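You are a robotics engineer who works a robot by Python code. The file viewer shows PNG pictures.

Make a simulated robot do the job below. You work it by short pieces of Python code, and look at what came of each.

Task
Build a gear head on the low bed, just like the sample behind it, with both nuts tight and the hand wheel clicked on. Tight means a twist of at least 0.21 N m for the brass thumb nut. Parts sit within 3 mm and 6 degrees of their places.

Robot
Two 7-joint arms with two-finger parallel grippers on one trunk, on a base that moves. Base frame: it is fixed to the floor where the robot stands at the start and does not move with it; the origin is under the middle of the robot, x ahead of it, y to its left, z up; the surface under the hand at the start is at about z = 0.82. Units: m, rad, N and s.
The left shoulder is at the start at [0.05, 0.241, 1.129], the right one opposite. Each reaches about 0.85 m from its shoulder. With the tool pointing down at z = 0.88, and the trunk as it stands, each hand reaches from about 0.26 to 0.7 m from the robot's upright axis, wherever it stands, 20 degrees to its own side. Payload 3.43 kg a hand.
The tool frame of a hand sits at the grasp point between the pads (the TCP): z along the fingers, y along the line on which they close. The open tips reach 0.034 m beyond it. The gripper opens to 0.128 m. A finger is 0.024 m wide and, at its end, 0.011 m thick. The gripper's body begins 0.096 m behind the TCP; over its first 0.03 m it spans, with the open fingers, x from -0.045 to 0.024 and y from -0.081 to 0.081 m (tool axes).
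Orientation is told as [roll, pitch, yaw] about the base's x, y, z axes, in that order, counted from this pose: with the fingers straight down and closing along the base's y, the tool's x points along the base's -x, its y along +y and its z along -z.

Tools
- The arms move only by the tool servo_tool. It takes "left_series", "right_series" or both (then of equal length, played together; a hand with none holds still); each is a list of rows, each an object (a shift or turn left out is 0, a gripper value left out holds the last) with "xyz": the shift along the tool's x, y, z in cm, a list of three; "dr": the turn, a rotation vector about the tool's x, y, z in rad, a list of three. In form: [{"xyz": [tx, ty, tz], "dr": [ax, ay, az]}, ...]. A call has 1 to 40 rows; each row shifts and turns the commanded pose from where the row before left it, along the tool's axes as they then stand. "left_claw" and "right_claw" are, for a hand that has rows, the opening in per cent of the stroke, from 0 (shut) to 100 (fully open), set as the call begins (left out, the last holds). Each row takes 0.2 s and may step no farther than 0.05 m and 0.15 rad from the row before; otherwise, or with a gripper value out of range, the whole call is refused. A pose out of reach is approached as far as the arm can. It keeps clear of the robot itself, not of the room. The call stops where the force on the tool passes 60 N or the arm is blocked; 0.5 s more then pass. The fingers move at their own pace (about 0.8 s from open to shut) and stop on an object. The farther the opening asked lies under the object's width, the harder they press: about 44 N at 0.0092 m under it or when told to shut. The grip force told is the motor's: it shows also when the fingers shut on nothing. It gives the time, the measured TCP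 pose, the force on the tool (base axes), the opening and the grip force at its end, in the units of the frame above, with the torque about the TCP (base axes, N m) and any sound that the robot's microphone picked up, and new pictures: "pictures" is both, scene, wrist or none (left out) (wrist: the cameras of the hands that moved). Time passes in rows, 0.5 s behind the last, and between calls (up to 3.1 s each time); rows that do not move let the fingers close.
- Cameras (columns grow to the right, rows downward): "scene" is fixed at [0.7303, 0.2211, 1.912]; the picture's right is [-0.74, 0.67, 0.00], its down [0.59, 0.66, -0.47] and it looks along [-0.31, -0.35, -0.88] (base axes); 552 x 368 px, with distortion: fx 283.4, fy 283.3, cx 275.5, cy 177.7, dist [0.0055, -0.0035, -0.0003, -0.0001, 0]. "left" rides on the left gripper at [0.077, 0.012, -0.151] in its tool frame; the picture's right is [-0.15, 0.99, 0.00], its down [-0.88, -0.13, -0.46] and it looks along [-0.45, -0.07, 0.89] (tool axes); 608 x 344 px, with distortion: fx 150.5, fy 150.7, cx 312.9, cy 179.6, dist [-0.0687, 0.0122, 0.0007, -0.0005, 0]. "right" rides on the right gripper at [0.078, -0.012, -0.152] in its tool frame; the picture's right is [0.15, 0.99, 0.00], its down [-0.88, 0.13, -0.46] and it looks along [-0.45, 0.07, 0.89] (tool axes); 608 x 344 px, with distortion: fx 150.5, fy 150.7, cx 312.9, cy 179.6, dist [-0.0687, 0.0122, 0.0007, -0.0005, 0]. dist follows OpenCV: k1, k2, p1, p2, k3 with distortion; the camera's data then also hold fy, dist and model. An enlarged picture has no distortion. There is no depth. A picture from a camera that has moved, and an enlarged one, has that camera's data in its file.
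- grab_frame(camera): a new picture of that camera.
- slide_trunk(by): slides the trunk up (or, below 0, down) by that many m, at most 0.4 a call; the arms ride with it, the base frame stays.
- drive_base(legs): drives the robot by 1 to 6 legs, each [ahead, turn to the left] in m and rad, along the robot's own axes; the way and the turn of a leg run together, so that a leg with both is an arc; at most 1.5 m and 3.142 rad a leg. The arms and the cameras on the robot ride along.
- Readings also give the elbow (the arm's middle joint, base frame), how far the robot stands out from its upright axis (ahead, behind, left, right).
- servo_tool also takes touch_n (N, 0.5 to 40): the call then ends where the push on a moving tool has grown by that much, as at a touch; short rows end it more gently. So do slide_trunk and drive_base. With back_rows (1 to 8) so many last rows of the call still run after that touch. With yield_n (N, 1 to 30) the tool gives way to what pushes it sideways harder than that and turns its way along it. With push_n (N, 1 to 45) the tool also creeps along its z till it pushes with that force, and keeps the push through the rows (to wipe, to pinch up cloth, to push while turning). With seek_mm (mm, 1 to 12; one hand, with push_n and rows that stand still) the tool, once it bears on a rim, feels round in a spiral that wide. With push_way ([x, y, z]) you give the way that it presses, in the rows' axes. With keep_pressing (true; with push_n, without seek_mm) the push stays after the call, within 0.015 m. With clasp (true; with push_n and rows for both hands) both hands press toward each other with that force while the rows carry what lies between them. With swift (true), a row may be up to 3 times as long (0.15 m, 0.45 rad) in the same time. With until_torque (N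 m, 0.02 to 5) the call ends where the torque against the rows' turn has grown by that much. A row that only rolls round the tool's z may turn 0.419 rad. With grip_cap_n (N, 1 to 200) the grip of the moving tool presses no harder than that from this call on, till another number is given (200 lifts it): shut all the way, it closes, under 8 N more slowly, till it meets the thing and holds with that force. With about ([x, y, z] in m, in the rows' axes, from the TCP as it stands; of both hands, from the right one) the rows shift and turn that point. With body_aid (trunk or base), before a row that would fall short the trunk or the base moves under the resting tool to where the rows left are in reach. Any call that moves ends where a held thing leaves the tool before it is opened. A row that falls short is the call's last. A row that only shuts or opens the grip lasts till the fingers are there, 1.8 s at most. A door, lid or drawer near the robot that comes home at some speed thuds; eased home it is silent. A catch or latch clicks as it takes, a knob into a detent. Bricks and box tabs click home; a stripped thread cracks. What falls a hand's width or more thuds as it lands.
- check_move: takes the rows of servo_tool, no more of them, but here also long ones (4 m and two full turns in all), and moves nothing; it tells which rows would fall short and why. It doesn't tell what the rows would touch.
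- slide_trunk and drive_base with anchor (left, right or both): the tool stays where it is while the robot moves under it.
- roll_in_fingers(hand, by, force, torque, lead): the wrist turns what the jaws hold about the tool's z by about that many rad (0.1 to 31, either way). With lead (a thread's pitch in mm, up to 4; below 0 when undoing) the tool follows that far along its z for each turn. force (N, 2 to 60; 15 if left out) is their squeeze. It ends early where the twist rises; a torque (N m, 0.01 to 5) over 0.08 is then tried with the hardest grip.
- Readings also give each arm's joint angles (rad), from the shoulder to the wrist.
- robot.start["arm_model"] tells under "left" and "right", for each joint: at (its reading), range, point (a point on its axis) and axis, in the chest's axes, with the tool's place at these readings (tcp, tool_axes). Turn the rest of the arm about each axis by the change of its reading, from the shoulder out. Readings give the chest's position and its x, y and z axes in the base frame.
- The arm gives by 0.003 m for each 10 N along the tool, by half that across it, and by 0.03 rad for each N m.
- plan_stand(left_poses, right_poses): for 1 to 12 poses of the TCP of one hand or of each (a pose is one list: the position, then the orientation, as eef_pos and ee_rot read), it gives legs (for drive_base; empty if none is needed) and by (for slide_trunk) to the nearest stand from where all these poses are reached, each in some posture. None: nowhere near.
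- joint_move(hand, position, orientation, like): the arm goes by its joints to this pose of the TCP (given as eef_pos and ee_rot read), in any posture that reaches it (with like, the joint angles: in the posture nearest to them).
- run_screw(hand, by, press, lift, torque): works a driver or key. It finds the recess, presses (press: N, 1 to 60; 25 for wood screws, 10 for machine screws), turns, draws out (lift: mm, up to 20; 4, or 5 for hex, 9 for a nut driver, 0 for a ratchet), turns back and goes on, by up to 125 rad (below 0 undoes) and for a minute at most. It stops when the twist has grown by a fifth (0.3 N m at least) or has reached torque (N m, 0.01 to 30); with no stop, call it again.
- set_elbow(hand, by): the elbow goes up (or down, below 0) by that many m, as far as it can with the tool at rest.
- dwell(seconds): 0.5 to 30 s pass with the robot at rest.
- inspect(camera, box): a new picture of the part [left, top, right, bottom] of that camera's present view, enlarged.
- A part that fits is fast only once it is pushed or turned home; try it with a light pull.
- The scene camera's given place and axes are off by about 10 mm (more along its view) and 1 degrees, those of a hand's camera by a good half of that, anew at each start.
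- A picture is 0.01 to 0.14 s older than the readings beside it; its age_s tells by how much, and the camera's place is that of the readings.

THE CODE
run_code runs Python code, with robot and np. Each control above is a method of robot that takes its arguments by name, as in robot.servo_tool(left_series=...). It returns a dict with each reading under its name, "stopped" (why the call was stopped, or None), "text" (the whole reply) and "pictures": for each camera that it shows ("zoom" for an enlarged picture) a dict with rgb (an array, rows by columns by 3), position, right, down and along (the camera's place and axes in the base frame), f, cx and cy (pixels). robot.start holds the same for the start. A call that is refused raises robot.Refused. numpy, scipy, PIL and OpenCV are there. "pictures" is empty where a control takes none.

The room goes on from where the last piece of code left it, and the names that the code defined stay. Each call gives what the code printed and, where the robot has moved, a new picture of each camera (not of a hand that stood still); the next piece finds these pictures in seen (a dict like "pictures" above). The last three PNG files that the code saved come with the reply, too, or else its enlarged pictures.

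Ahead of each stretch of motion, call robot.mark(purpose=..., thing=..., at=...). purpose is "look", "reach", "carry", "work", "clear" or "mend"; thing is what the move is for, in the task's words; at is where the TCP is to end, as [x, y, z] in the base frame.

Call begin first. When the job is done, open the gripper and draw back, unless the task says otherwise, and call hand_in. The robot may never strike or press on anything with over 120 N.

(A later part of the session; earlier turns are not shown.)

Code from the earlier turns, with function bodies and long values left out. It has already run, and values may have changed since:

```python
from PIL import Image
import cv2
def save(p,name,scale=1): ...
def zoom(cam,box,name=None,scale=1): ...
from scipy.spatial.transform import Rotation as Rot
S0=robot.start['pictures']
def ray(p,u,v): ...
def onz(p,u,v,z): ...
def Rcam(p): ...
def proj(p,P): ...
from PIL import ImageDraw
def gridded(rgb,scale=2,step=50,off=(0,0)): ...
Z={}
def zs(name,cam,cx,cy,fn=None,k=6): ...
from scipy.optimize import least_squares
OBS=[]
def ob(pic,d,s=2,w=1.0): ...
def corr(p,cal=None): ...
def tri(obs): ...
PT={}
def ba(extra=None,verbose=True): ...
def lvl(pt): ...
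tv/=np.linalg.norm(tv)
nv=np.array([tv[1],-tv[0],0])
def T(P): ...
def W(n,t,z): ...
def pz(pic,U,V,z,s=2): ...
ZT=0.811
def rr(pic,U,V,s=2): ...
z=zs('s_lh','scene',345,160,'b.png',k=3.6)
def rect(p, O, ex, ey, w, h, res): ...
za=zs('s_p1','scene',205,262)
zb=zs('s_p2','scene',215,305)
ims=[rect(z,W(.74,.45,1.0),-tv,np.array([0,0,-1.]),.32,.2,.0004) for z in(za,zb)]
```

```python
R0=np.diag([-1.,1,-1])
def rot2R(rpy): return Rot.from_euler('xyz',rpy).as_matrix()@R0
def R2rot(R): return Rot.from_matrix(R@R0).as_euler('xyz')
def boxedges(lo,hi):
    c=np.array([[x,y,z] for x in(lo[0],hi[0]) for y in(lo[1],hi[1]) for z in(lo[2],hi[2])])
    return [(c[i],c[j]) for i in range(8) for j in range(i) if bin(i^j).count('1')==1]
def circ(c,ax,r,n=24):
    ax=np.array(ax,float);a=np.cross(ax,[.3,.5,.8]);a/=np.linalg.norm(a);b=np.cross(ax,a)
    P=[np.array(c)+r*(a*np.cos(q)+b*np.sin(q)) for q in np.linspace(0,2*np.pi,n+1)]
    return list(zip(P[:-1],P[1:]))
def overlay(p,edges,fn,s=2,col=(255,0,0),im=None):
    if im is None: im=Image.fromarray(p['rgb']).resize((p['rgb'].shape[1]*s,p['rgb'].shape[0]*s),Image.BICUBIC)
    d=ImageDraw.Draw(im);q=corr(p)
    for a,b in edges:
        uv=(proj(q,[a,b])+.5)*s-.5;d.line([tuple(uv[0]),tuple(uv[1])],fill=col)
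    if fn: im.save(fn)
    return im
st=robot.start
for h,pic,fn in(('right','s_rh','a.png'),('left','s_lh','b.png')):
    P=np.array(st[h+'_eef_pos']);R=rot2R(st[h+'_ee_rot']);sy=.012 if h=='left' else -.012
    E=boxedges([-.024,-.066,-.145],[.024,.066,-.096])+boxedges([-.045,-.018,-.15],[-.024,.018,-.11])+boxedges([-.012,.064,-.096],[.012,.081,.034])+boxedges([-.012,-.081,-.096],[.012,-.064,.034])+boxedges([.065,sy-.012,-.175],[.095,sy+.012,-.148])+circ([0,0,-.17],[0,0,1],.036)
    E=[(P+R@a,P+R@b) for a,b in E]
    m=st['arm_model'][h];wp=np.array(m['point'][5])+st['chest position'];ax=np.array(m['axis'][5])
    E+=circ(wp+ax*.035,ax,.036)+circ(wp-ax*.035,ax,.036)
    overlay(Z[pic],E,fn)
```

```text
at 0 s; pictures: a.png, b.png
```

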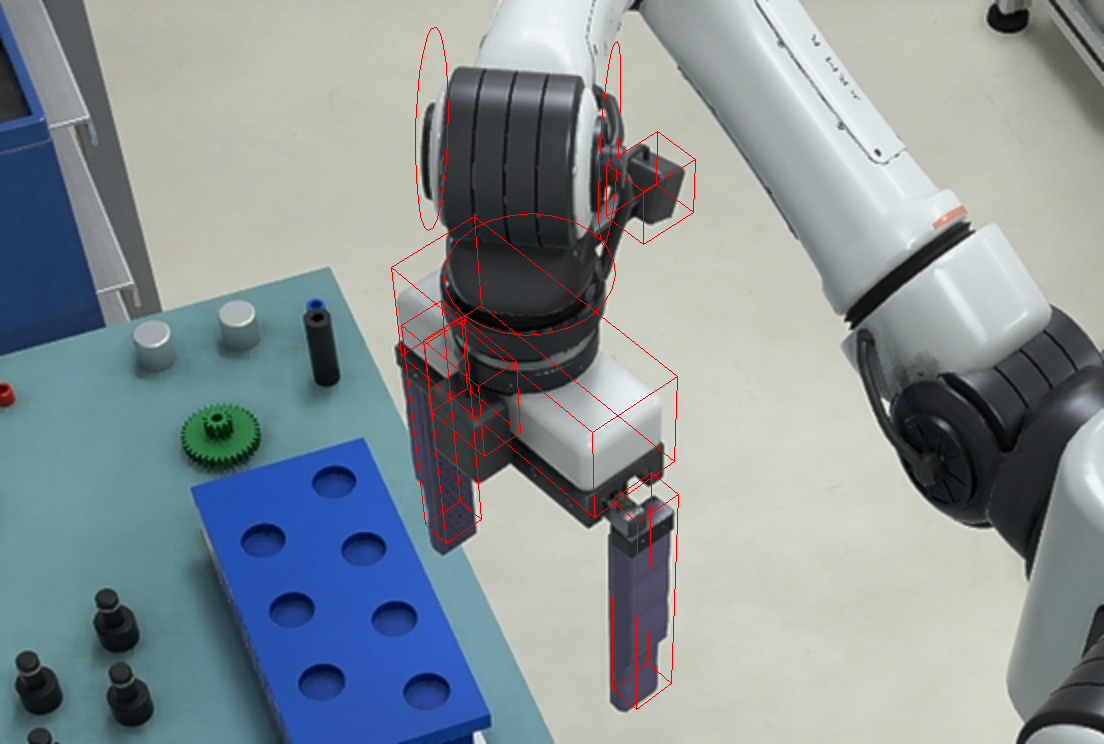

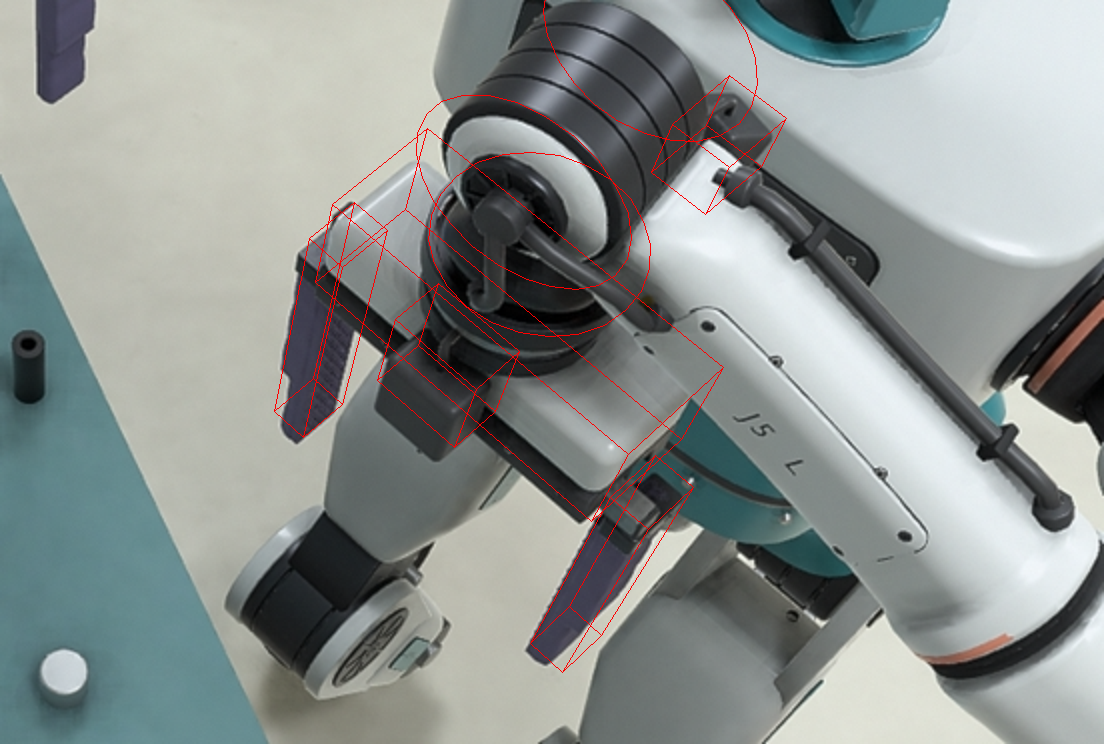

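```python
AM=st['arm_model']
def fk(h,q,full=False):
    m=AM[h];R=np.eye(3);p=np.zeros(3);pts=[];axs=[]
    for i in range(7):
        a=np.array(m['axis'][i]);a=a/np.linalg.norm(a);c=np.array(m['point'][i])
        pts.append(R@c+p);axs.append(R@a)
        Ri=Rot.from_rotvec(a*(q[i]-m['at'][i])).as_matrix()
        p=R@(c-Ri@c)+p;R=R@Ri
    P=R@np.array(m['tcp'])+p;Rt=R@np.array(m['tool_axes']).T
    return (P,Rt,np.array(pts),np.array(axs)) if full else (P,Rt)
print(fk('right',[0]*7,True))
# tool orientation in table axes: az = way the fingers lean/point (0=+n, 90deg=+t), camera on the side opposite to az when tilt=0 
def Rtab(yaw,tilt=0):
    # yaw: as base yaw but from n; tilt>0: fingers point towards tool +x side (camera on top), <0 away
    return Rot.from_euler('z',yaw,degrees=True).as_matrix()@Rot.from_euler('y',tilt,degrees=True).as_matrix()@R0
def boxpts(lo,hi,d=.006):
    g=[np.linspace(lo[i],hi[i],max(2,int((hi[i]-lo[i])/d)+1)) for i in range(3)]
    P=np.array(np.meshgrid(*g,indexing='ij')).reshape(3,-1).T
    return P[(np.isclose(P,lo)|np.isclose(P,hi)).any(1)]
def handpts(h,w):
    sy=.012 if h=='left' else -.012
    P=[boxpts([-.024,-.065,-.142],[.024,.065,-.096]),boxpts([-.045,-.018,-.15],[-.024,.018,-.105]),boxpts([.064,sy-.013,-.174],[.091,sy+.013,-.147])]
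    for s in(1,-1):
        P+=[boxpts([-.012,w/2,.004],[.012,w/2+.011,.034])*[1,s,1],boxpts([-.012,w/2,-.096],[.012,w/2+.017,.004])*[1,s,1]]
    for z in np.arange(-.14,-.21,-.015): P.append(np.array([e[0] for e in circ([0,0,z],[0,0,1],.035)]))
    d=np.random.RandomState(0).randn(300,3);P.append(d/np.linalg.norm(d,axis=1)[:,None]*.05+[0,0,-.236])
    return np.vstack(P)
def sdbox(P,lo,hi):
    q=np.maximum(np.array(lo)-P,P-np.array(hi));return np.linalg.norm(np.maximum(q,0),axis=1)+np.minimum(q.max(1),0)
def clear(P,table=True):
    h=P[:,2]-ZT;Q=np.c_[P[:,:2],h]
    d=dict(wall=(.972-P[:,0]).min(),ped=sdbox(Q,[.739,.143,-.1],[.844,.434,.185]).min(),smp=min(sdbox(Q,[.748,.158,.185],[.832,.422,.196]).min(),sdbox(Q,[.754,.168,.185],[.826,.412,.25]).min(),sdbox(Q,[.768,.168,.185],[.812,.412,.315]).min()),
           pin=sdbox(Q,[.892,.107,0],[.919,.134,.042]).min(),cap=sdbox(Q,[.85,.005,0],[.879,.033,.026]).min())
    # card: tent
    k=np.maximum(.246*(.707-P[:,0])+.158*h,0)/.292; d['card']=np.linalg.norm(np.c_[np.maximum(P[:,1]+.058,0)+np.maximum(-.5-P[:,1],0),np.maximum(k,h-.246)],axis=1).min()
    if table: d['table']=h.min()
    return d
def search(C,w,h,hg):
    H=handpts(h,w);out=[]
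    for yaw in range(-180,180,4):
        for tilt in range(-80,81,4):
            R=Rtab(yaw,tilt);G=np.array([C[0],C[1],ZT+hg])
            P=G+(H-[0,0,.024])@R.T
            d=clear(P);tb=d.pop('table')
            if tb>-.004: out.append((round(min(d.values()),4),yaw,tilt,min(d,key=d.get),round(tb,4)))
    out.sort(reverse=True);return out
for nm,C,w,hg in(('yellow',(.9207,.194),.031,.022),('wheel',(.885,.338),.042,.016)):
    o=search(C,w,'right',hg)
    print(nm,o[:8])
    for lim in(12,24,36,48,60): print('  tilt<=',lim,[a for a in o if abs(a[2])<=lim][:3])
```

```text
(array([ 0.0501, -0.2413, -0.846 ]), array([[-1.    ,  0.    ,  0.0001],
       [ 0.    ,  1.    ,  0.    ],
       [-0.0001,  0.    , -1.    ]]), array([[ 0.05  , -0.1768,  0.    ],
       [ 0.05  , -0.2412,  0.    ],
       [ 0.0501, -0.2412, -0.0929],
       [ 0.07  , -0.2413, -0.31  ],
       [ 0.05  , -0.2412, -0.406 ],
       [ 0.05  , -0.2412, -0.61  ],
       [ 0.0501, -0.2413, -0.665 ]]), array([[ 0.    , -1.    ,  0.    ],
       [-1.    ,  0.    , -0.0001],
       [ 0.0001,  0.    , -1.    ],
       [-0.0001, -1.    , -0.    ],
       [ 0.0001,  0.    , -1.    ],
       [-0.    , -1.    , -0.    ],
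       [ 0.0001,  0.    , -1.    ]]))
yellow [(np.float64(0.0048), 72, -52, 'ped', np.float64(0.0064)), (np.float64(0.0048), -108, 52, 'ped', np.float64(0.0064)), (np.float64(0.0042), 76, -48, 'ped', np.float64(0.0064)), (np.float64(0.0042), -104, 48, 'ped', np.float64(0.0064)), (np.float64(0.0038), 76, -52, 'card', np.float64(0.0064)), (np.float64(0.0033), -104, 52, 'card', np.float64(0.0064)), (np.float64(0.0025), -112, 56, 'card', np.float64(0.0065)), (np.float64(0.0022), 68, -56, 'card', np.float64(0.0065))]
  tilt<= 12 [(np.float64(0.0017), 32, -4, 'ped', np.float64(0.0112)), (np.float64(0.0016), 24, 0, 'wall', np.float64(0.012)), (np.float64(0.0015), 20, 0, 'wall', np.float64(0.012))]
  tilt<= 24 [(np.float64(0.0017), 32, -4, 'ped', np.float64(0.0112)), (np.float64(0.0016), 24, 0, 'wall', np.float64(0.012)), (np.float64(0.0015), 20, 0, 'wall', np.float64(0.012))]
  tilt<= 36 [(np.float64(0.0017), 32, -4, 'ped', np.float64(0.0112)), (np.float64(0.0016), 24, 0, 'wall', np.float64(0.012)), (np.float64(0.0015), 20, 0, 'wall', np.float64(0.012))]
  tilt<= 48 [(np.float64(0.0042), 76, -48, 'ped', np.float64(0.0064)), (np.float64(0.0042), -104, 48, 'ped', np.float64(0.0064)), (np.float64(0.0017), 32, -4, 'ped', np.float64(0.0112))]
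  tilt<= 60 [(np.float64(0.0048), 72, -52, 'ped', np.float64(0.0064)), (np.float64(0.0048), -108, 52, 'ped', np.float64(0.0064)), (np.float64(0.0042), 76, -48, 'ped', np.float64(0.0064))]
wheel [(np.float64(0.0049), 84, 76, 'wall', np.float64(0.0019)), (np.float64(0.0048), 84, 72, 'ped', np.float64(0.0015)), (np.float64(0.0047), 84, 68, 'ped', np.float64(0.0011)), (np.float64(0.0045), 84, 64, 'ped', np.float64(0.0008)), (np.float64(0.0045), -96, -64, 'ped', np.float64(0.0008)), (np.float64(0.0036), 88, 76, 'ped', np.float64(0.0019)), (np.float64(0.0036), 88, 72, 'ped', np.float64(0.0015)), (np.float64(0.0035), 88, 68, 'ped', np.float64(0.0011))]
  tilt<= 12 [(np.float64(0.0006), 32, 8, 'ped', np.float64(0.0044)), (np.float64(-0.0), 28, 8, 'smp', np.float64(0.0044)), (np.float64(-0.002), 24, 8, 'smp', np.float64(0.0044))]
  tilt<= 24 [(np.float64(0.0006), 32, 8, 'ped', np.float64(0.0044)), (np.float64(-0.0), 28, 8, 'smp', np.float64(0.0044)), (np.float64(-0.002), 24, 8, 'smp', np.float64(0.0044))]
  tilt<= 36 [(np.float64(0.0006), 32, 8, 'ped', np.float64(0.0044)), (np.float64(-0.0), 28, 8, 'smp', np.float64(0.0044)), (np.float64(-0.002), 24, 8, 'smp', np.float64(0.0044))]
  tilt<= 48 [(np.float64(0.0006), 32, 8, 'ped', np.float64(0.0044)), (np.float64(-0.0), 28, 8, 'smp', np.float64(0.0044)), (np.float64(-0.002), 24, 8, 'smp', np.float64(0.0044))]
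  tilt<= 60 [(np.float64(0.0009), 84, 60, 'ped', np.float64(0.0006)), (np.float64(0.0009), -96, -60, 'ped', np.float64(0.0006)), (np.float64(0.0006), 32, 8, 'ped', np.float64(0.0044))]
at 0 s; pictures: none, as the robot has not moved
```

```python
Rnt=np.array([nv,tv,[0,0,1.]]).T   # table axes -> base axes
def Rz(a): return Rot.from_euler('z',a).as_matrix()
def ik_all(h,P,R,sws=np.radians(np.arange(-180,180,10))):
    # P,R in chest frame; returns list of (swivel,q,margin,elbow)
    sg=1 if h=='left' else -1
    S=np.array([.05,.2412*sg,0]);Wp=P-R[:,2]*.236;d=np.linalg.norm(Wp-S)
    L1=np.hypot(.31,.02);L2=np.hypot(.3,.02)
    if d>L1+L2-1e-4 or d<.05: return []
    u=(Wp-S)/d;a=(L1**2-L2**2+d*d)/(2*d);r=np.sqrt(max(L1**2-a*a,0))
    e1=np.array([0,0,1.])-u*u[2];e1/=np.linalg.norm(e1);e2=np.cross(e1,u)*sg
    rng=np.array(AM[h]['range']);out=[]
    _,_,p0,ax=fk(h,[0]*7,True);ax=np.round(ax)
    q4=np.arccos((d*d-L1**2-L2**2)/(2*L1*L2))+np.arctan(.02/.31)+np.arctan(.02/.3)
    E0=np.array([.02,0,-.31]);R4=Rot.from_rotvec(ax[3]*q4).as_matrix();W0=E0+R4@np.array([-.02,0,-.3])
    def fr(a,b):
        a=a/np.linalg.norm(a);c=np.cross(a,b);c/=np.linalg.norm(c);return np.c_[a,c,np.cross(a,c)]
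    for sw in sws:
        E=a*u+r*(np.cos(sw)*e1+np.sin(sw)*e2)
        Rs=fr(Wp-S,E)@fr(W0,E0).T
        y,x,z=Rot.from_matrix(Rs).as_euler('YXZ')
        Rw=(Rs@R4).T@R@R0
        a5,a6,a7=Rot.from_matrix(Rw).as_euler('ZYZ')
        best=None
        for s in((y,x,z),(y+np.pi,np.pi-x,z+np.pi)):
            for w in((a5,a6,a7),(a5+np.pi,-a6,a7+np.pi)):
                q=np.array([s[0]*ax[0][1],s[1]*ax[1][0],s[2]*ax[2][2],q4,w[0]*ax[4][2],w[1]*ax[5][1],w[2]*ax[6][2]])
                q=(q+np.pi)%(2*np.pi)-np.pi
                m=np.minimum(q-rng[:,0],rng[:,1]-q).min()
                if m>0: out.append((np.degrees(sw),q,m,S+E))
    return out
def tochest(stand,Pt,Rt,dz=0):
    n,t,hd=stand;Rb=Rz(np.radians(hd))
    return Rb.T@(np.array(Pt)-[n,t,1.1286+dz]),Rb.T@Rt
# test
P,R=fk('left',AM['left']['at']);o=ik_all('left',P,R);print([ (round(a[0]),round(a[2],2)) for a in o]);print(fk('left',o[0][1]),P)
import warnings;warnings.filterwarnings('ignore')
def rep(h,stand,name,Pt,Rt,dz=0):
    P,R=tochest(stand,Pt,Rt,dz);o=[a for a in ik_all(h,P,R,np.radians(np.arange(-90,121,15)))]
    d=np.linalg.norm(P-R[:,2]*.236-[.05,.2412*(1 if h=='left' else -1),0])
    s=''
    for br in(-1,1):
        oo=[a for a in o if np.sign(a[1][5])==br and a[2]>.08]
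        if oo:
            b=max(oo,key=lambda a:a[2]);s+=f" | j6{br:+d} sw {min(a[0] for a in oo):.0f}..{max(a[0] for a in oo):.0f} best {b[0]:.0f} m{b[2]:.2f} q{np.round(b[1],1)}"
    print(f'{name:7s} d={d:.3f}',s)
for hd in(-20,-40):
    stand=(.11,-.2,hd);print('stand',stand)
    for nm,yaw in(('b1',55),('b4',55),('h1',55),('h4',55),('h1',90),('h4',90),('blue1',55),('tubeA',55),('studL',55)):
        Pt=T(PT[nm]);Pt[2]=.87;rep('left',stand,nm,Pt,Rtab(yaw))
    R=Rtab(-108,52);rep('left',stand,'yellow',np.array([.9207,.194,.833])-R[:,2]*.024,R)
```

```text
[(10, np.float64(0.04)), (20, np.float64(0.12)), (30, np.float64(0.13)), (30, np.float64(0.21)), (40, np.float64(0.25)), (40, np.float64(0.31)), (50, np.float64(0.35)), (50, np.float64(0.35)), (60, np.float64(0.27)), (60, np.float64(0.27)), (70, np.float64(0.18)), (70, np.float64(0.18)), (80, np.float64(0.09)), (80, np.float64(0.09))]
(array([0.3696, 0.0487, 0.0518]), array([[-1.    , -0.0009, -0.    ],
       [-0.0009,  1.    , -0.0004],
       [ 0.    , -0.0004, -1.    ]])) [0.3696 0.0488 0.0518]
stand (0.11, -0.2, -20)
b1      d=0.310  | j6-1 sw 45..105 best 60 m0.30 q[-0.7  2.1  0.4  2.2  1.7 -1.1  2.2] | j6+1 sw 45..105 best 60 m0.30 q[-0.7  2.1  0.4  2.2 -1.4  1.1 -0.9]
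b4      d=0.315  | j6-1 sw -45..105 best 45 m0.32 q[-0.2  2.2 -0.3  2.2  1.9 -0.8  1.8] | j6+1 sw -45..105 best 45 m0.32 q[-0.2  2.2 -0.3  2.2 -1.2  0.8 -1.4]
h1      d=0.388  | j6-1 sw -90..105 best -75 m0.62 q[ 1.8  0.5  1.7  1.9 -1.7 -1.3 -1. ] | j6+1 sw -90..105 best -75 m0.62 q[1.8 0.5 1.7 1.9 1.5 1.3 2.1]
h4      d=0.299  | j6-1 sw -90..105 best -90 m0.26 q[ 1.5  0.1  1.6  2.3 -1.5 -1.5 -1. ] | j6+1 sw -90..105 best -90 m0.26 q[1.5 0.1 1.6 2.3 1.6 1.5 2.1]
h1      d=0.388  | j6-1 sw -90..105 best -75 m0.62 q[ 1.8  0.5  1.7  1.9 -1.7 -1.3 -0.4] | j6+1 sw -90..105 best -90 m0.28 q[1.5 0.4 1.6 1.9 1.6 1.5 2.7]
h4      d=0.299  | j6-1 sw -90..105 best -90 m0.26 q[ 1.5  0.1  1.6  2.3 -1.5 -1.5 -0.4] | j6+1 sw -90..105 best -90 m0.26 q[1.5 0.1 1.6 2.3 1.6 1.5 2.7]
blue1   d=0.312  | j6-1 sw 45..105 best 75 m0.31 q[ 1.9  1.  -2.1  2.2  1.6 -1.3  2.4] | j6+1 sw 45..105 best 75 m0.31 q[ 1.9  1.  -2.1  2.2 -1.5  1.3 -0.7]
tubeA   d=0.206 
studL   d=0.437  | j6-1 sw -90..120 best -60 m0.83 q[ 2.   0.7  1.7  1.7 -1.9 -1.1 -0.9] | j6+1 sw -90..120 best -60 m0.79 q[2.  0.7 1.7 1.7 1.2 1.1 2.2]
yellow  d=0.633 
stand (0.11, -0.2, -40)
b1      d=0.244 
b4      d=0.274  | j6-1 sw -90..105 best -90 m0.17 q[ 1.5  0.   1.6  2.3 -1.5 -1.5 -0.7] | j6+1 sw -90..105 best -90 m0.17 q[1.5 0.  1.6 2.3 1.6 1.5 2.4]
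h1      d=0.412  | j6-1 sw -90..-15 best -75 m0.68 q[ 1.9  1.   1.5  1.8 -1.7 -1.3 -1.2] | j6+1 sw -90..0 best -75 m0.68 q[1.9 1.  1.5 1.8 1.5 1.3 2. ]
h4      d=0.310  | j6-1 sw -90..-30 best -90 m0.30 q[ 1.5  0.7  1.7  2.2 -1.5 -1.5 -1.3] | j6+1 sw -90..-30 best -90 m0.30 q[1.5 0.7 1.7 2.2 1.6 1.5 1.9]
h1      d=0.412  | j6-1 sw -90..-15 best -75 m0.68 q[ 1.9  1.   1.5  1.8 -1.7 -1.3 -0.6] | j6+1 sw -90..0 best -90 m0.43 q[1.5 1.  1.7 1.8 1.6 1.5 2.6]
h4      d=0.310  | j6-1 sw -90..-30 best -90 m0.30 q[ 1.5  0.7  1.7  2.2 -1.5 -1.5 -0.7] | j6+1 sw -90..-30 best -90 m0.30 q[1.5 0.7 1.7 2.2 1.6 1.5 2.5]
blue1   d=0.235 
tubeA   d=0.121 
studL   d=0.465  | j6-1 sw -90..15 best -75 m0.66 q[ 2.   1.2  1.4  1.5 -1.7 -1.4 -1.1] | j6+1 sw -90..0 best -75 m0.66 q[2.  1.2 1.4 1.5 1.4 1.4 2.1]
yellow  d=0.572  | j6-1 sw -90..120 best 75 m0.60 q[ 1.3  1.2 -1.6  0.8  0.8 -1.4 -1.3] | j6+1 sw -90..90 best -90 m0.75 q[1.3 0.3 1.7 0.8 0.8 0.8 1.2]
at 0 s; pictures: none, as the robot has not moved
```

```python
def fingerlines(P,R,w):
    E=[]
    for s in(1,-1):
        c=[np.array([x,s*w/2,z]) for x,z in((-.012,-.09),(-.012,.034),(.012,.034),(.012,-.09))]
        E+=[(P+R@c[i],P+R@c[i+1]) for i in range(3)]
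    return E
ims=[]
for h,cs in(('left',[(250,185),(375,175)]),('right',[(250,170),(375,185)])):
    P=np.array(st[h+'_eef_pos']);R=rot2R(st[h+'_ee_rot']);w=st[h+'_gripper_width']
    row=[]
    for i,c in enumerate(cs):
        z=zs(f'{h}_f{i}',h,*c)
        im=overlay(z,fingerlines(P,R,w),None)
        row.append(np.array(im)[:,300:908])
    save(np.hstack(row),'a.png' if h=='left' else 'b.png')
    p=S0[h];print(R.T@(p['position']-P),Rcam(p)@R)
```

```text
[ 0.0781  0.0119 -0.151 ] [[-0.1473  0.9892  0.0017]
 [-0.8806 -0.1304 -0.4558]
 [-0.4505 -0.0686  0.8901]]
[ 0.0776 -0.0129 -0.1515] [[ 0.1467  0.9892 -0.0001]
 [-0.8802  0.1306 -0.4564]
 [-0.4514  0.067   0.8898]]
at 0 s; pictures: a.png, b.png
```

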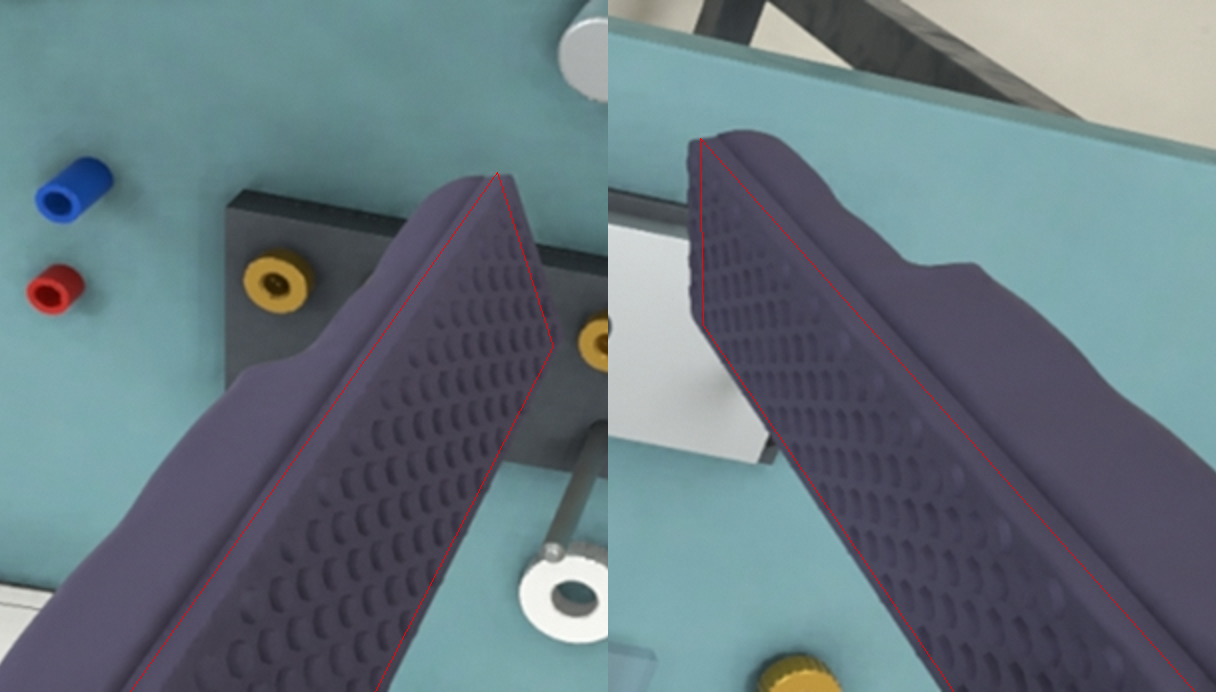

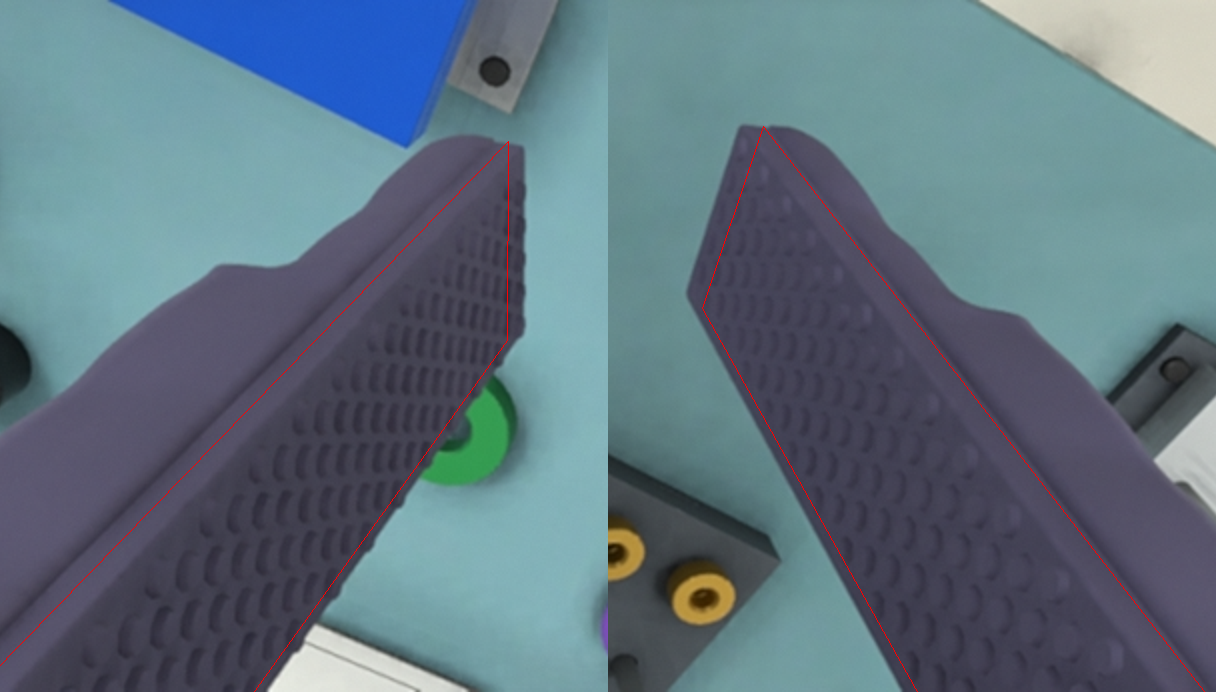

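```python
LAST=dict(st);LOG=[]
def take(r,show=True,hs=('left','right')):
    global LAST
    LAST={k:v for k,v in r.items() if k!='pictures'};LOG.append(LAST)
    if show:
        print(f"t={r['time_s']} stopped={r['stopped']} base={r['robot x, y, heading']} chest={r['chest position']}")
        for h in hs:
            P,R=pose(h);e=Rot.from_matrix(Rnt.T@R@R0).as_euler('xyz',degrees=True)
            print(f" {h}: T={T(P)} rpy={np.round(e,2)} w={r[h+'_gripper_width']} g={r[h+'_grasp_force']} F={r[h+'_ft_force']} M={r[h+'_ft_torque']} q={np.round(r[h+'_joint angles'],2)} elb={np.round(T(r[h+'_elbow']),3)}")
        known=('time_s','left_','right_','trunk travel','robot x','stands out','chest ')
        for l in r['text'].split('\n'):
            if not l.startswith(known) or 'mean' in l: print('  >',l)
    return r
def pose(h,r=None):
    r=LAST if r is None else r
    return np.array(r[h+'_eef_pos'],float),rot2R(r[h+'_ee_rot'])
def standT():
    x,y,hd=LAST['robot x, y, heading'];p=T([x,y,0]);return p[0],p[1],np.degrees(hd-np.arctan2(nv[1],nv[0]))
print(standT())
robot.mark(purpose='reach',thing='brass bush on the parts block',at=list(W(.546,.077,.88)))
r=take(robot.drive_base(legs=[[0,-0.675]]))
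print(standT());print(r['text'])
```

```text
(np.float64(0.0019188768186087894), np.float64(0.0011480033776108032), np.float64(20.700495178107417))
t=2.4 stopped=None base=[-0.0062, 0.0016, -0.661] chest=[0.0005, 0.0001, 1.1286]
 left: T=[ 0.367  -0.0651  1.1813] rpy=[  0.    -0.11 -17.4 ] w=0.1277 g=0.1 F=[1.3, -0.6, -1.0] M=[0.0, 0.03, -0.01] q=[ 2.07  0.29 -1.26  1.51  2.08 -2.01  1.42] elb=[0.392 0.206 1.28 ]
 right: T=[ 0.1881 -0.3981  1.1306] rpy=[  0.     0.   -17.52] w=0.1279 g=0.0 F=[-0.1, 0.0, -0.1] M=[0.02, -0.01, 0.02] q=[-0.01  2.1   0.6   2.04 -0.83  1.77 -2.43] elb=[-0.087 -0.501  1.294]
(np.float64(-0.006366683781515816), np.float64(-0.0006821565994575407), np.float64(-17.286606639066168))
time_s: 2.4
left_eef_pos: [0.3207, -0.19, 1.1813]
left_ee_rot: [0.0, -0.002, -0.663]
left_ft_force: [1.3, -0.6, -1.0]
left_ft_torque: [0.0, 0.03, -0.01]
left_gripper_width: 0.1277
left_grasp_force: 0.1
left_joint angles: [2.073, 0.286, -1.257, 1.511, 2.077, -2.011, 1.421]
left_elbow: [0.4394, 0.0551, 1.2805]
right_eef_pos: [0.0361, -0.4388, 1.1306]
right_ee_rot: [0.0, 0.0, -0.665]
right_ft_force: [-0.1, 0.0, -0.1]
right_ft_torque: [0.02, -0.01, 0.02]
right_gripper_width: 0.1279
right_grasp_force: 0.0
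right_joint angles: [-0.014, 2.098, 0.597, 2.037, -0.829, 1.77, -2.428]
right_elbow: [-0.2577, -0.4387, 1.2943]
trunk travel left (down, up): [-0.3, 0.101]
robot x, y, heading: [-0.0062, 0.0016, -0.661]
stands out: [0.415, 0.28, 0.377, 0.578]
chest position: [0.0005, 0.0001, 1.1286]
chest axes: [[0.7876, -0.6162, 0.0001], [0.6162, 0.7876, 0.0001], [-0.0001, -0.0001, 1.0]]
at 2 s; pictures: scene, right, left
```

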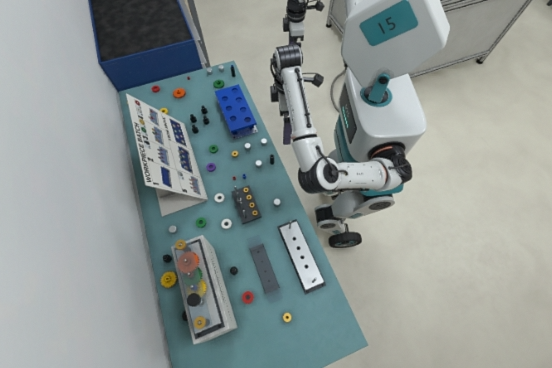

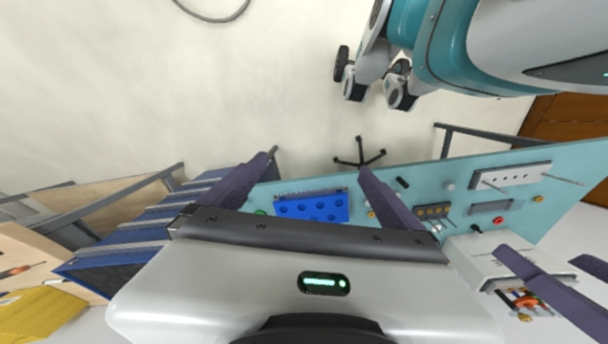

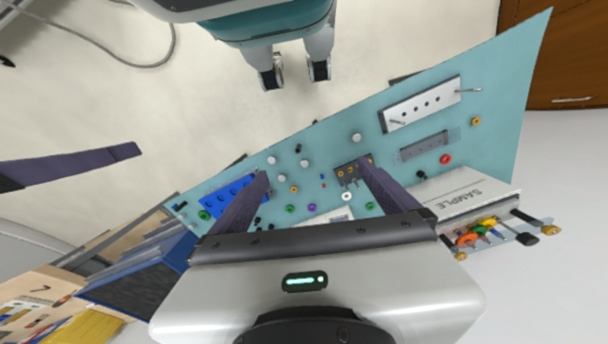

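```python
def zat(name,cam,P,fn=None,k=6,s=2):
    p=robot.grab_frame(camera=cam)['pictures'][cam];p['cam']=cam
    u,v=proj(corr(p),P)
    z=zs(name,cam,u,v,None,k);z['pose']=pose(cam) if cam!='scene' else None;z['w']=LAST.get(cam+'_gripper_width')
    if fn: save(z,fn,s)
    return z
z=zat('l_smp','left',W(.79,.27,1.05),None,k=5)
im=rect(z,W(.79,.44,1.15),-tv,np.array([0,0,-1.]),.3,.17,.00025);save(im,'a.png')
save(z,'b.png',2)
z=zat('l1_bed','left',W(.44,.29,.84),'c.png')
for h in('left','right'):
    P,R=pose(h);p=seen[h];print(R.T@(p['position']-P),Rcam(p)@R)
```

```text
[ 0.0768  0.0121 -0.1508] [[-0.1456  0.9893  0.0013]
 [-0.882  -0.1292 -0.453 ]
 [-0.4481 -0.0672  0.8915]]
[ 0.0763 -0.0131 -0.1521] [[ 0.1481  0.9891 -0.0008]
 [-0.8805  0.1314 -0.4553]
 [-0.4501  0.0682  0.8903]]
at 2 s; pictures: a.png, b.png, c.png
```

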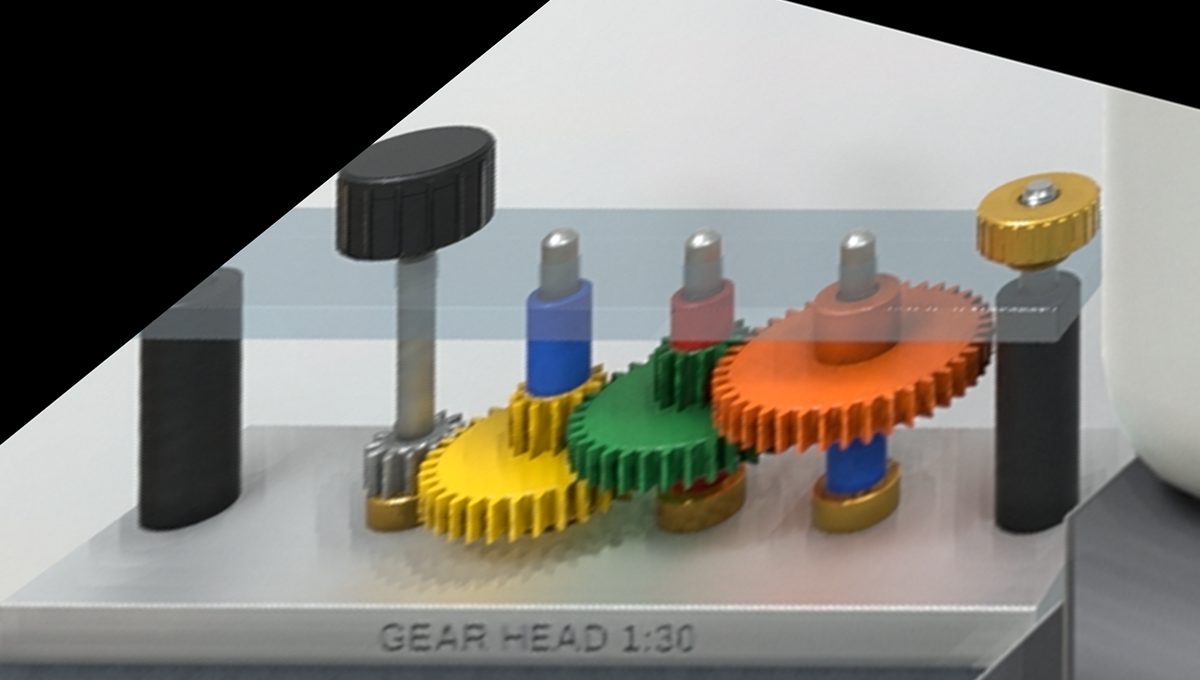

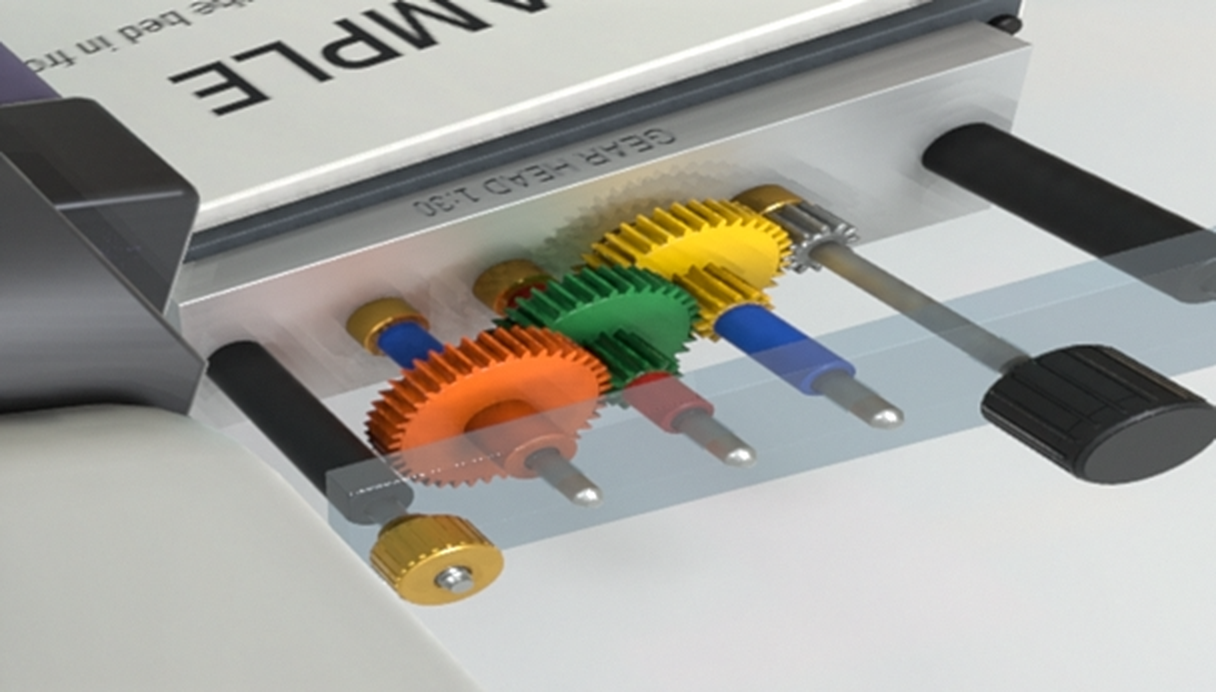

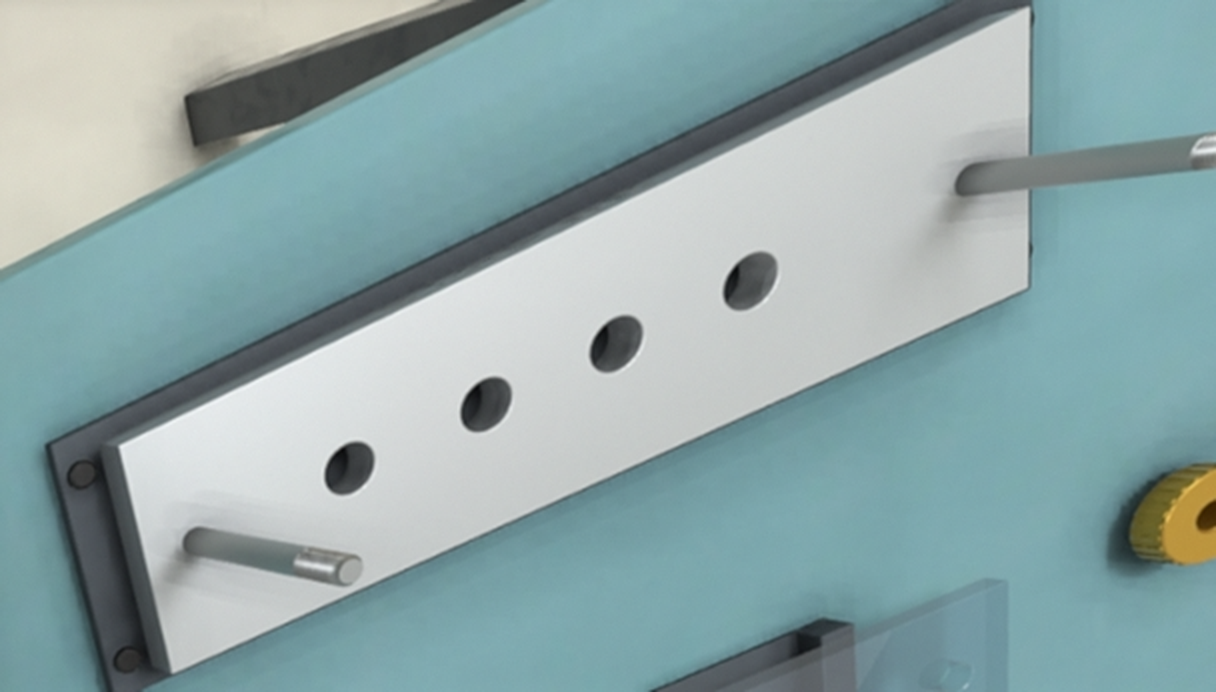

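```python
from scipy.ndimage import map_coordinates,gaussian_filter,gaussian_filter1d
def samp(p,q,P,ch):
    uv=proj(q,P.reshape(-1,3));img=p['rgb'].astype(float)@np.array(ch)
    return map_coordinates(img,[uv[:,1],uv[:,0]],order=1,mode='constant',cval=np.nan).reshape(P.shape[:-1])
def fitcirc(p,C,r,pol,ch=(.33,.33,.33),rng=.002,fixr=False,arc=None,q=None,srch=.004):
    # pol=+1: brighter outside; returns centre on plane z=C[2], radius, inlier share, rms
    q=corr(p) if q is None else q;C=np.array(C,float)
    th=np.linspace(0,2*np.pi,72,endpoint=False) if arc is None else np.radians(np.linspace(arc[0],arc[1],48))
    D=np.c_[np.cos(th),np.sin(th),0*th]@Rnt.T
    if srch>0:
        g=np.arange(-srch,srch+1e-9,.00025);G=np.array([[a,b,0] for a in g for b in g])
        P=C+G[:,None,:]
        sc=np.nan_to_num(pol*(samp(p,q,P+D*(r+.0005),ch)-samp(p,q,P+D*(r-.0005),ch)))
        sc=(np.sign(sc)*np.sqrt(np.abs(sc))).mean(1);C=C+G[sc.argmax()]
    for it,rg in enumerate((rng,rng*.5,rng*.4)):
        rs=np.arange(r-rg,r+rg,.00005)
        I=samp(p,q,C+D[:,None,:]*rs[None,:,None],ch)
        g=pol*gaussian_filter1d(I,3,axis=1,order=1,mode='nearest');g=np.nan_to_num(g)
        k=g.argmax(1);ok=(k>1)&(k<len(rs)-2)&(g.max(1)>.25*np.median(g.max(1)))
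        E=(C+D*rs[k][:,None])[ok][:,:2]
        f=lambda x:np.linalg.norm(E-x[:2],axis=1)-(r if fixr else x[2])
        s=least_squares(f,[C[0],C[1],r],loss='cauchy',f_scale=.00012,x_scale=1e-3)
        C[:2]=s.x[:2];r=r if fixr else s.x[2]
    inl=np.abs(s.fun)<.0003
    return C,r,inl.sum()/len(th),np.sqrt(np.mean(s.fun[inl]**2))
def obc(pic,name,r,pol,C=None,w=2.,**k):
    p=Z[pic];C=PT[name] if C is None else C
    c,r2,f,e=fitcirc(p,C,r,pol,**k);u,v=proj(corr(p),c)
    global OBS
    OBS=[o for o in OBS if not(o[0]==pic and o[1]==name)];OBS.append((pic,name,u,v,w))
    print(pic,name,'d',np.round(T(c-C)[:2]*1000,2),'r',round(r2*1000,2),'inl',round(f,2),'rms',round(e*1000,2))
    return c
for pic in('l_bed','l1_bed','s_bed1','r_bed'):
    for n in('h1','h2','h3','h4'): obc(pic,n,.0065,1,srch=.008)
z=zat('l1_blk','left',W(.55,-.06,.84),'a.png')
z=zat('r1_bed','right',W(.44,.29,.84),'b.png')
z=zat('r1_blk','right',W(.56,-.03,.84),'c.png')
```

```text
l_bed h1 d [ 0.01 -0.03] r 7.05 inl 1.0 rms 0.13
l_bed h2 d [0.07 0.04] r 7.02 inl 0.97 rms 0.1
l_bed h3 d [0.1  0.07] r 7.05 inl 1.0 rms 0.1
l_bed h4 d [0.05 0.12] r 7.02 inl 1.0 rms 0.09
l1_bed h1 d [-0.02 -0.72] r 7.12 inl 1.0 rms 0.11
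l1_bed h2 d [ 0.05 -0.88] r 7.12 inl 1.0 rms 0.11
l1_bed h3 d [ 0.15 -0.92] r 7.1 inl 1.0 rms 0.12
l1_bed h4 d [ 0.04 -1.06] r 7.09 inl 1.0 rms 0.11
s_bed1 h1 d [-0.03 -0.28] r 7.19 inl 1.0 rms 0.1
s_bed1 h2 d [ 0.09 -0.17] r 7.19 inl 1.0 rms 0.08
s_bed1 h3 d [ 0.13 -0.16] r 7.18 inl 1.0 rms 0.1
s_bed1 h4 d [ 0.13 -0.06] r 7.17 inl 1.0 rms 0.11
r_bed h1 d [0.05 0.09] r 6.95 inl 0.9 rms 0.15
r_bed h2 d [0.11 0.15] r 7.05 inl 0.89 rms 0.14
r_bed h3 d [0.19 0.14] r 6.99 inl 0.93 rms 0.1
r_bed h4 d [0.02 0.01] r 6.96 inl 0.94 rms 0.12
at 2 s; pictures: a.png, b.png, c.png
```

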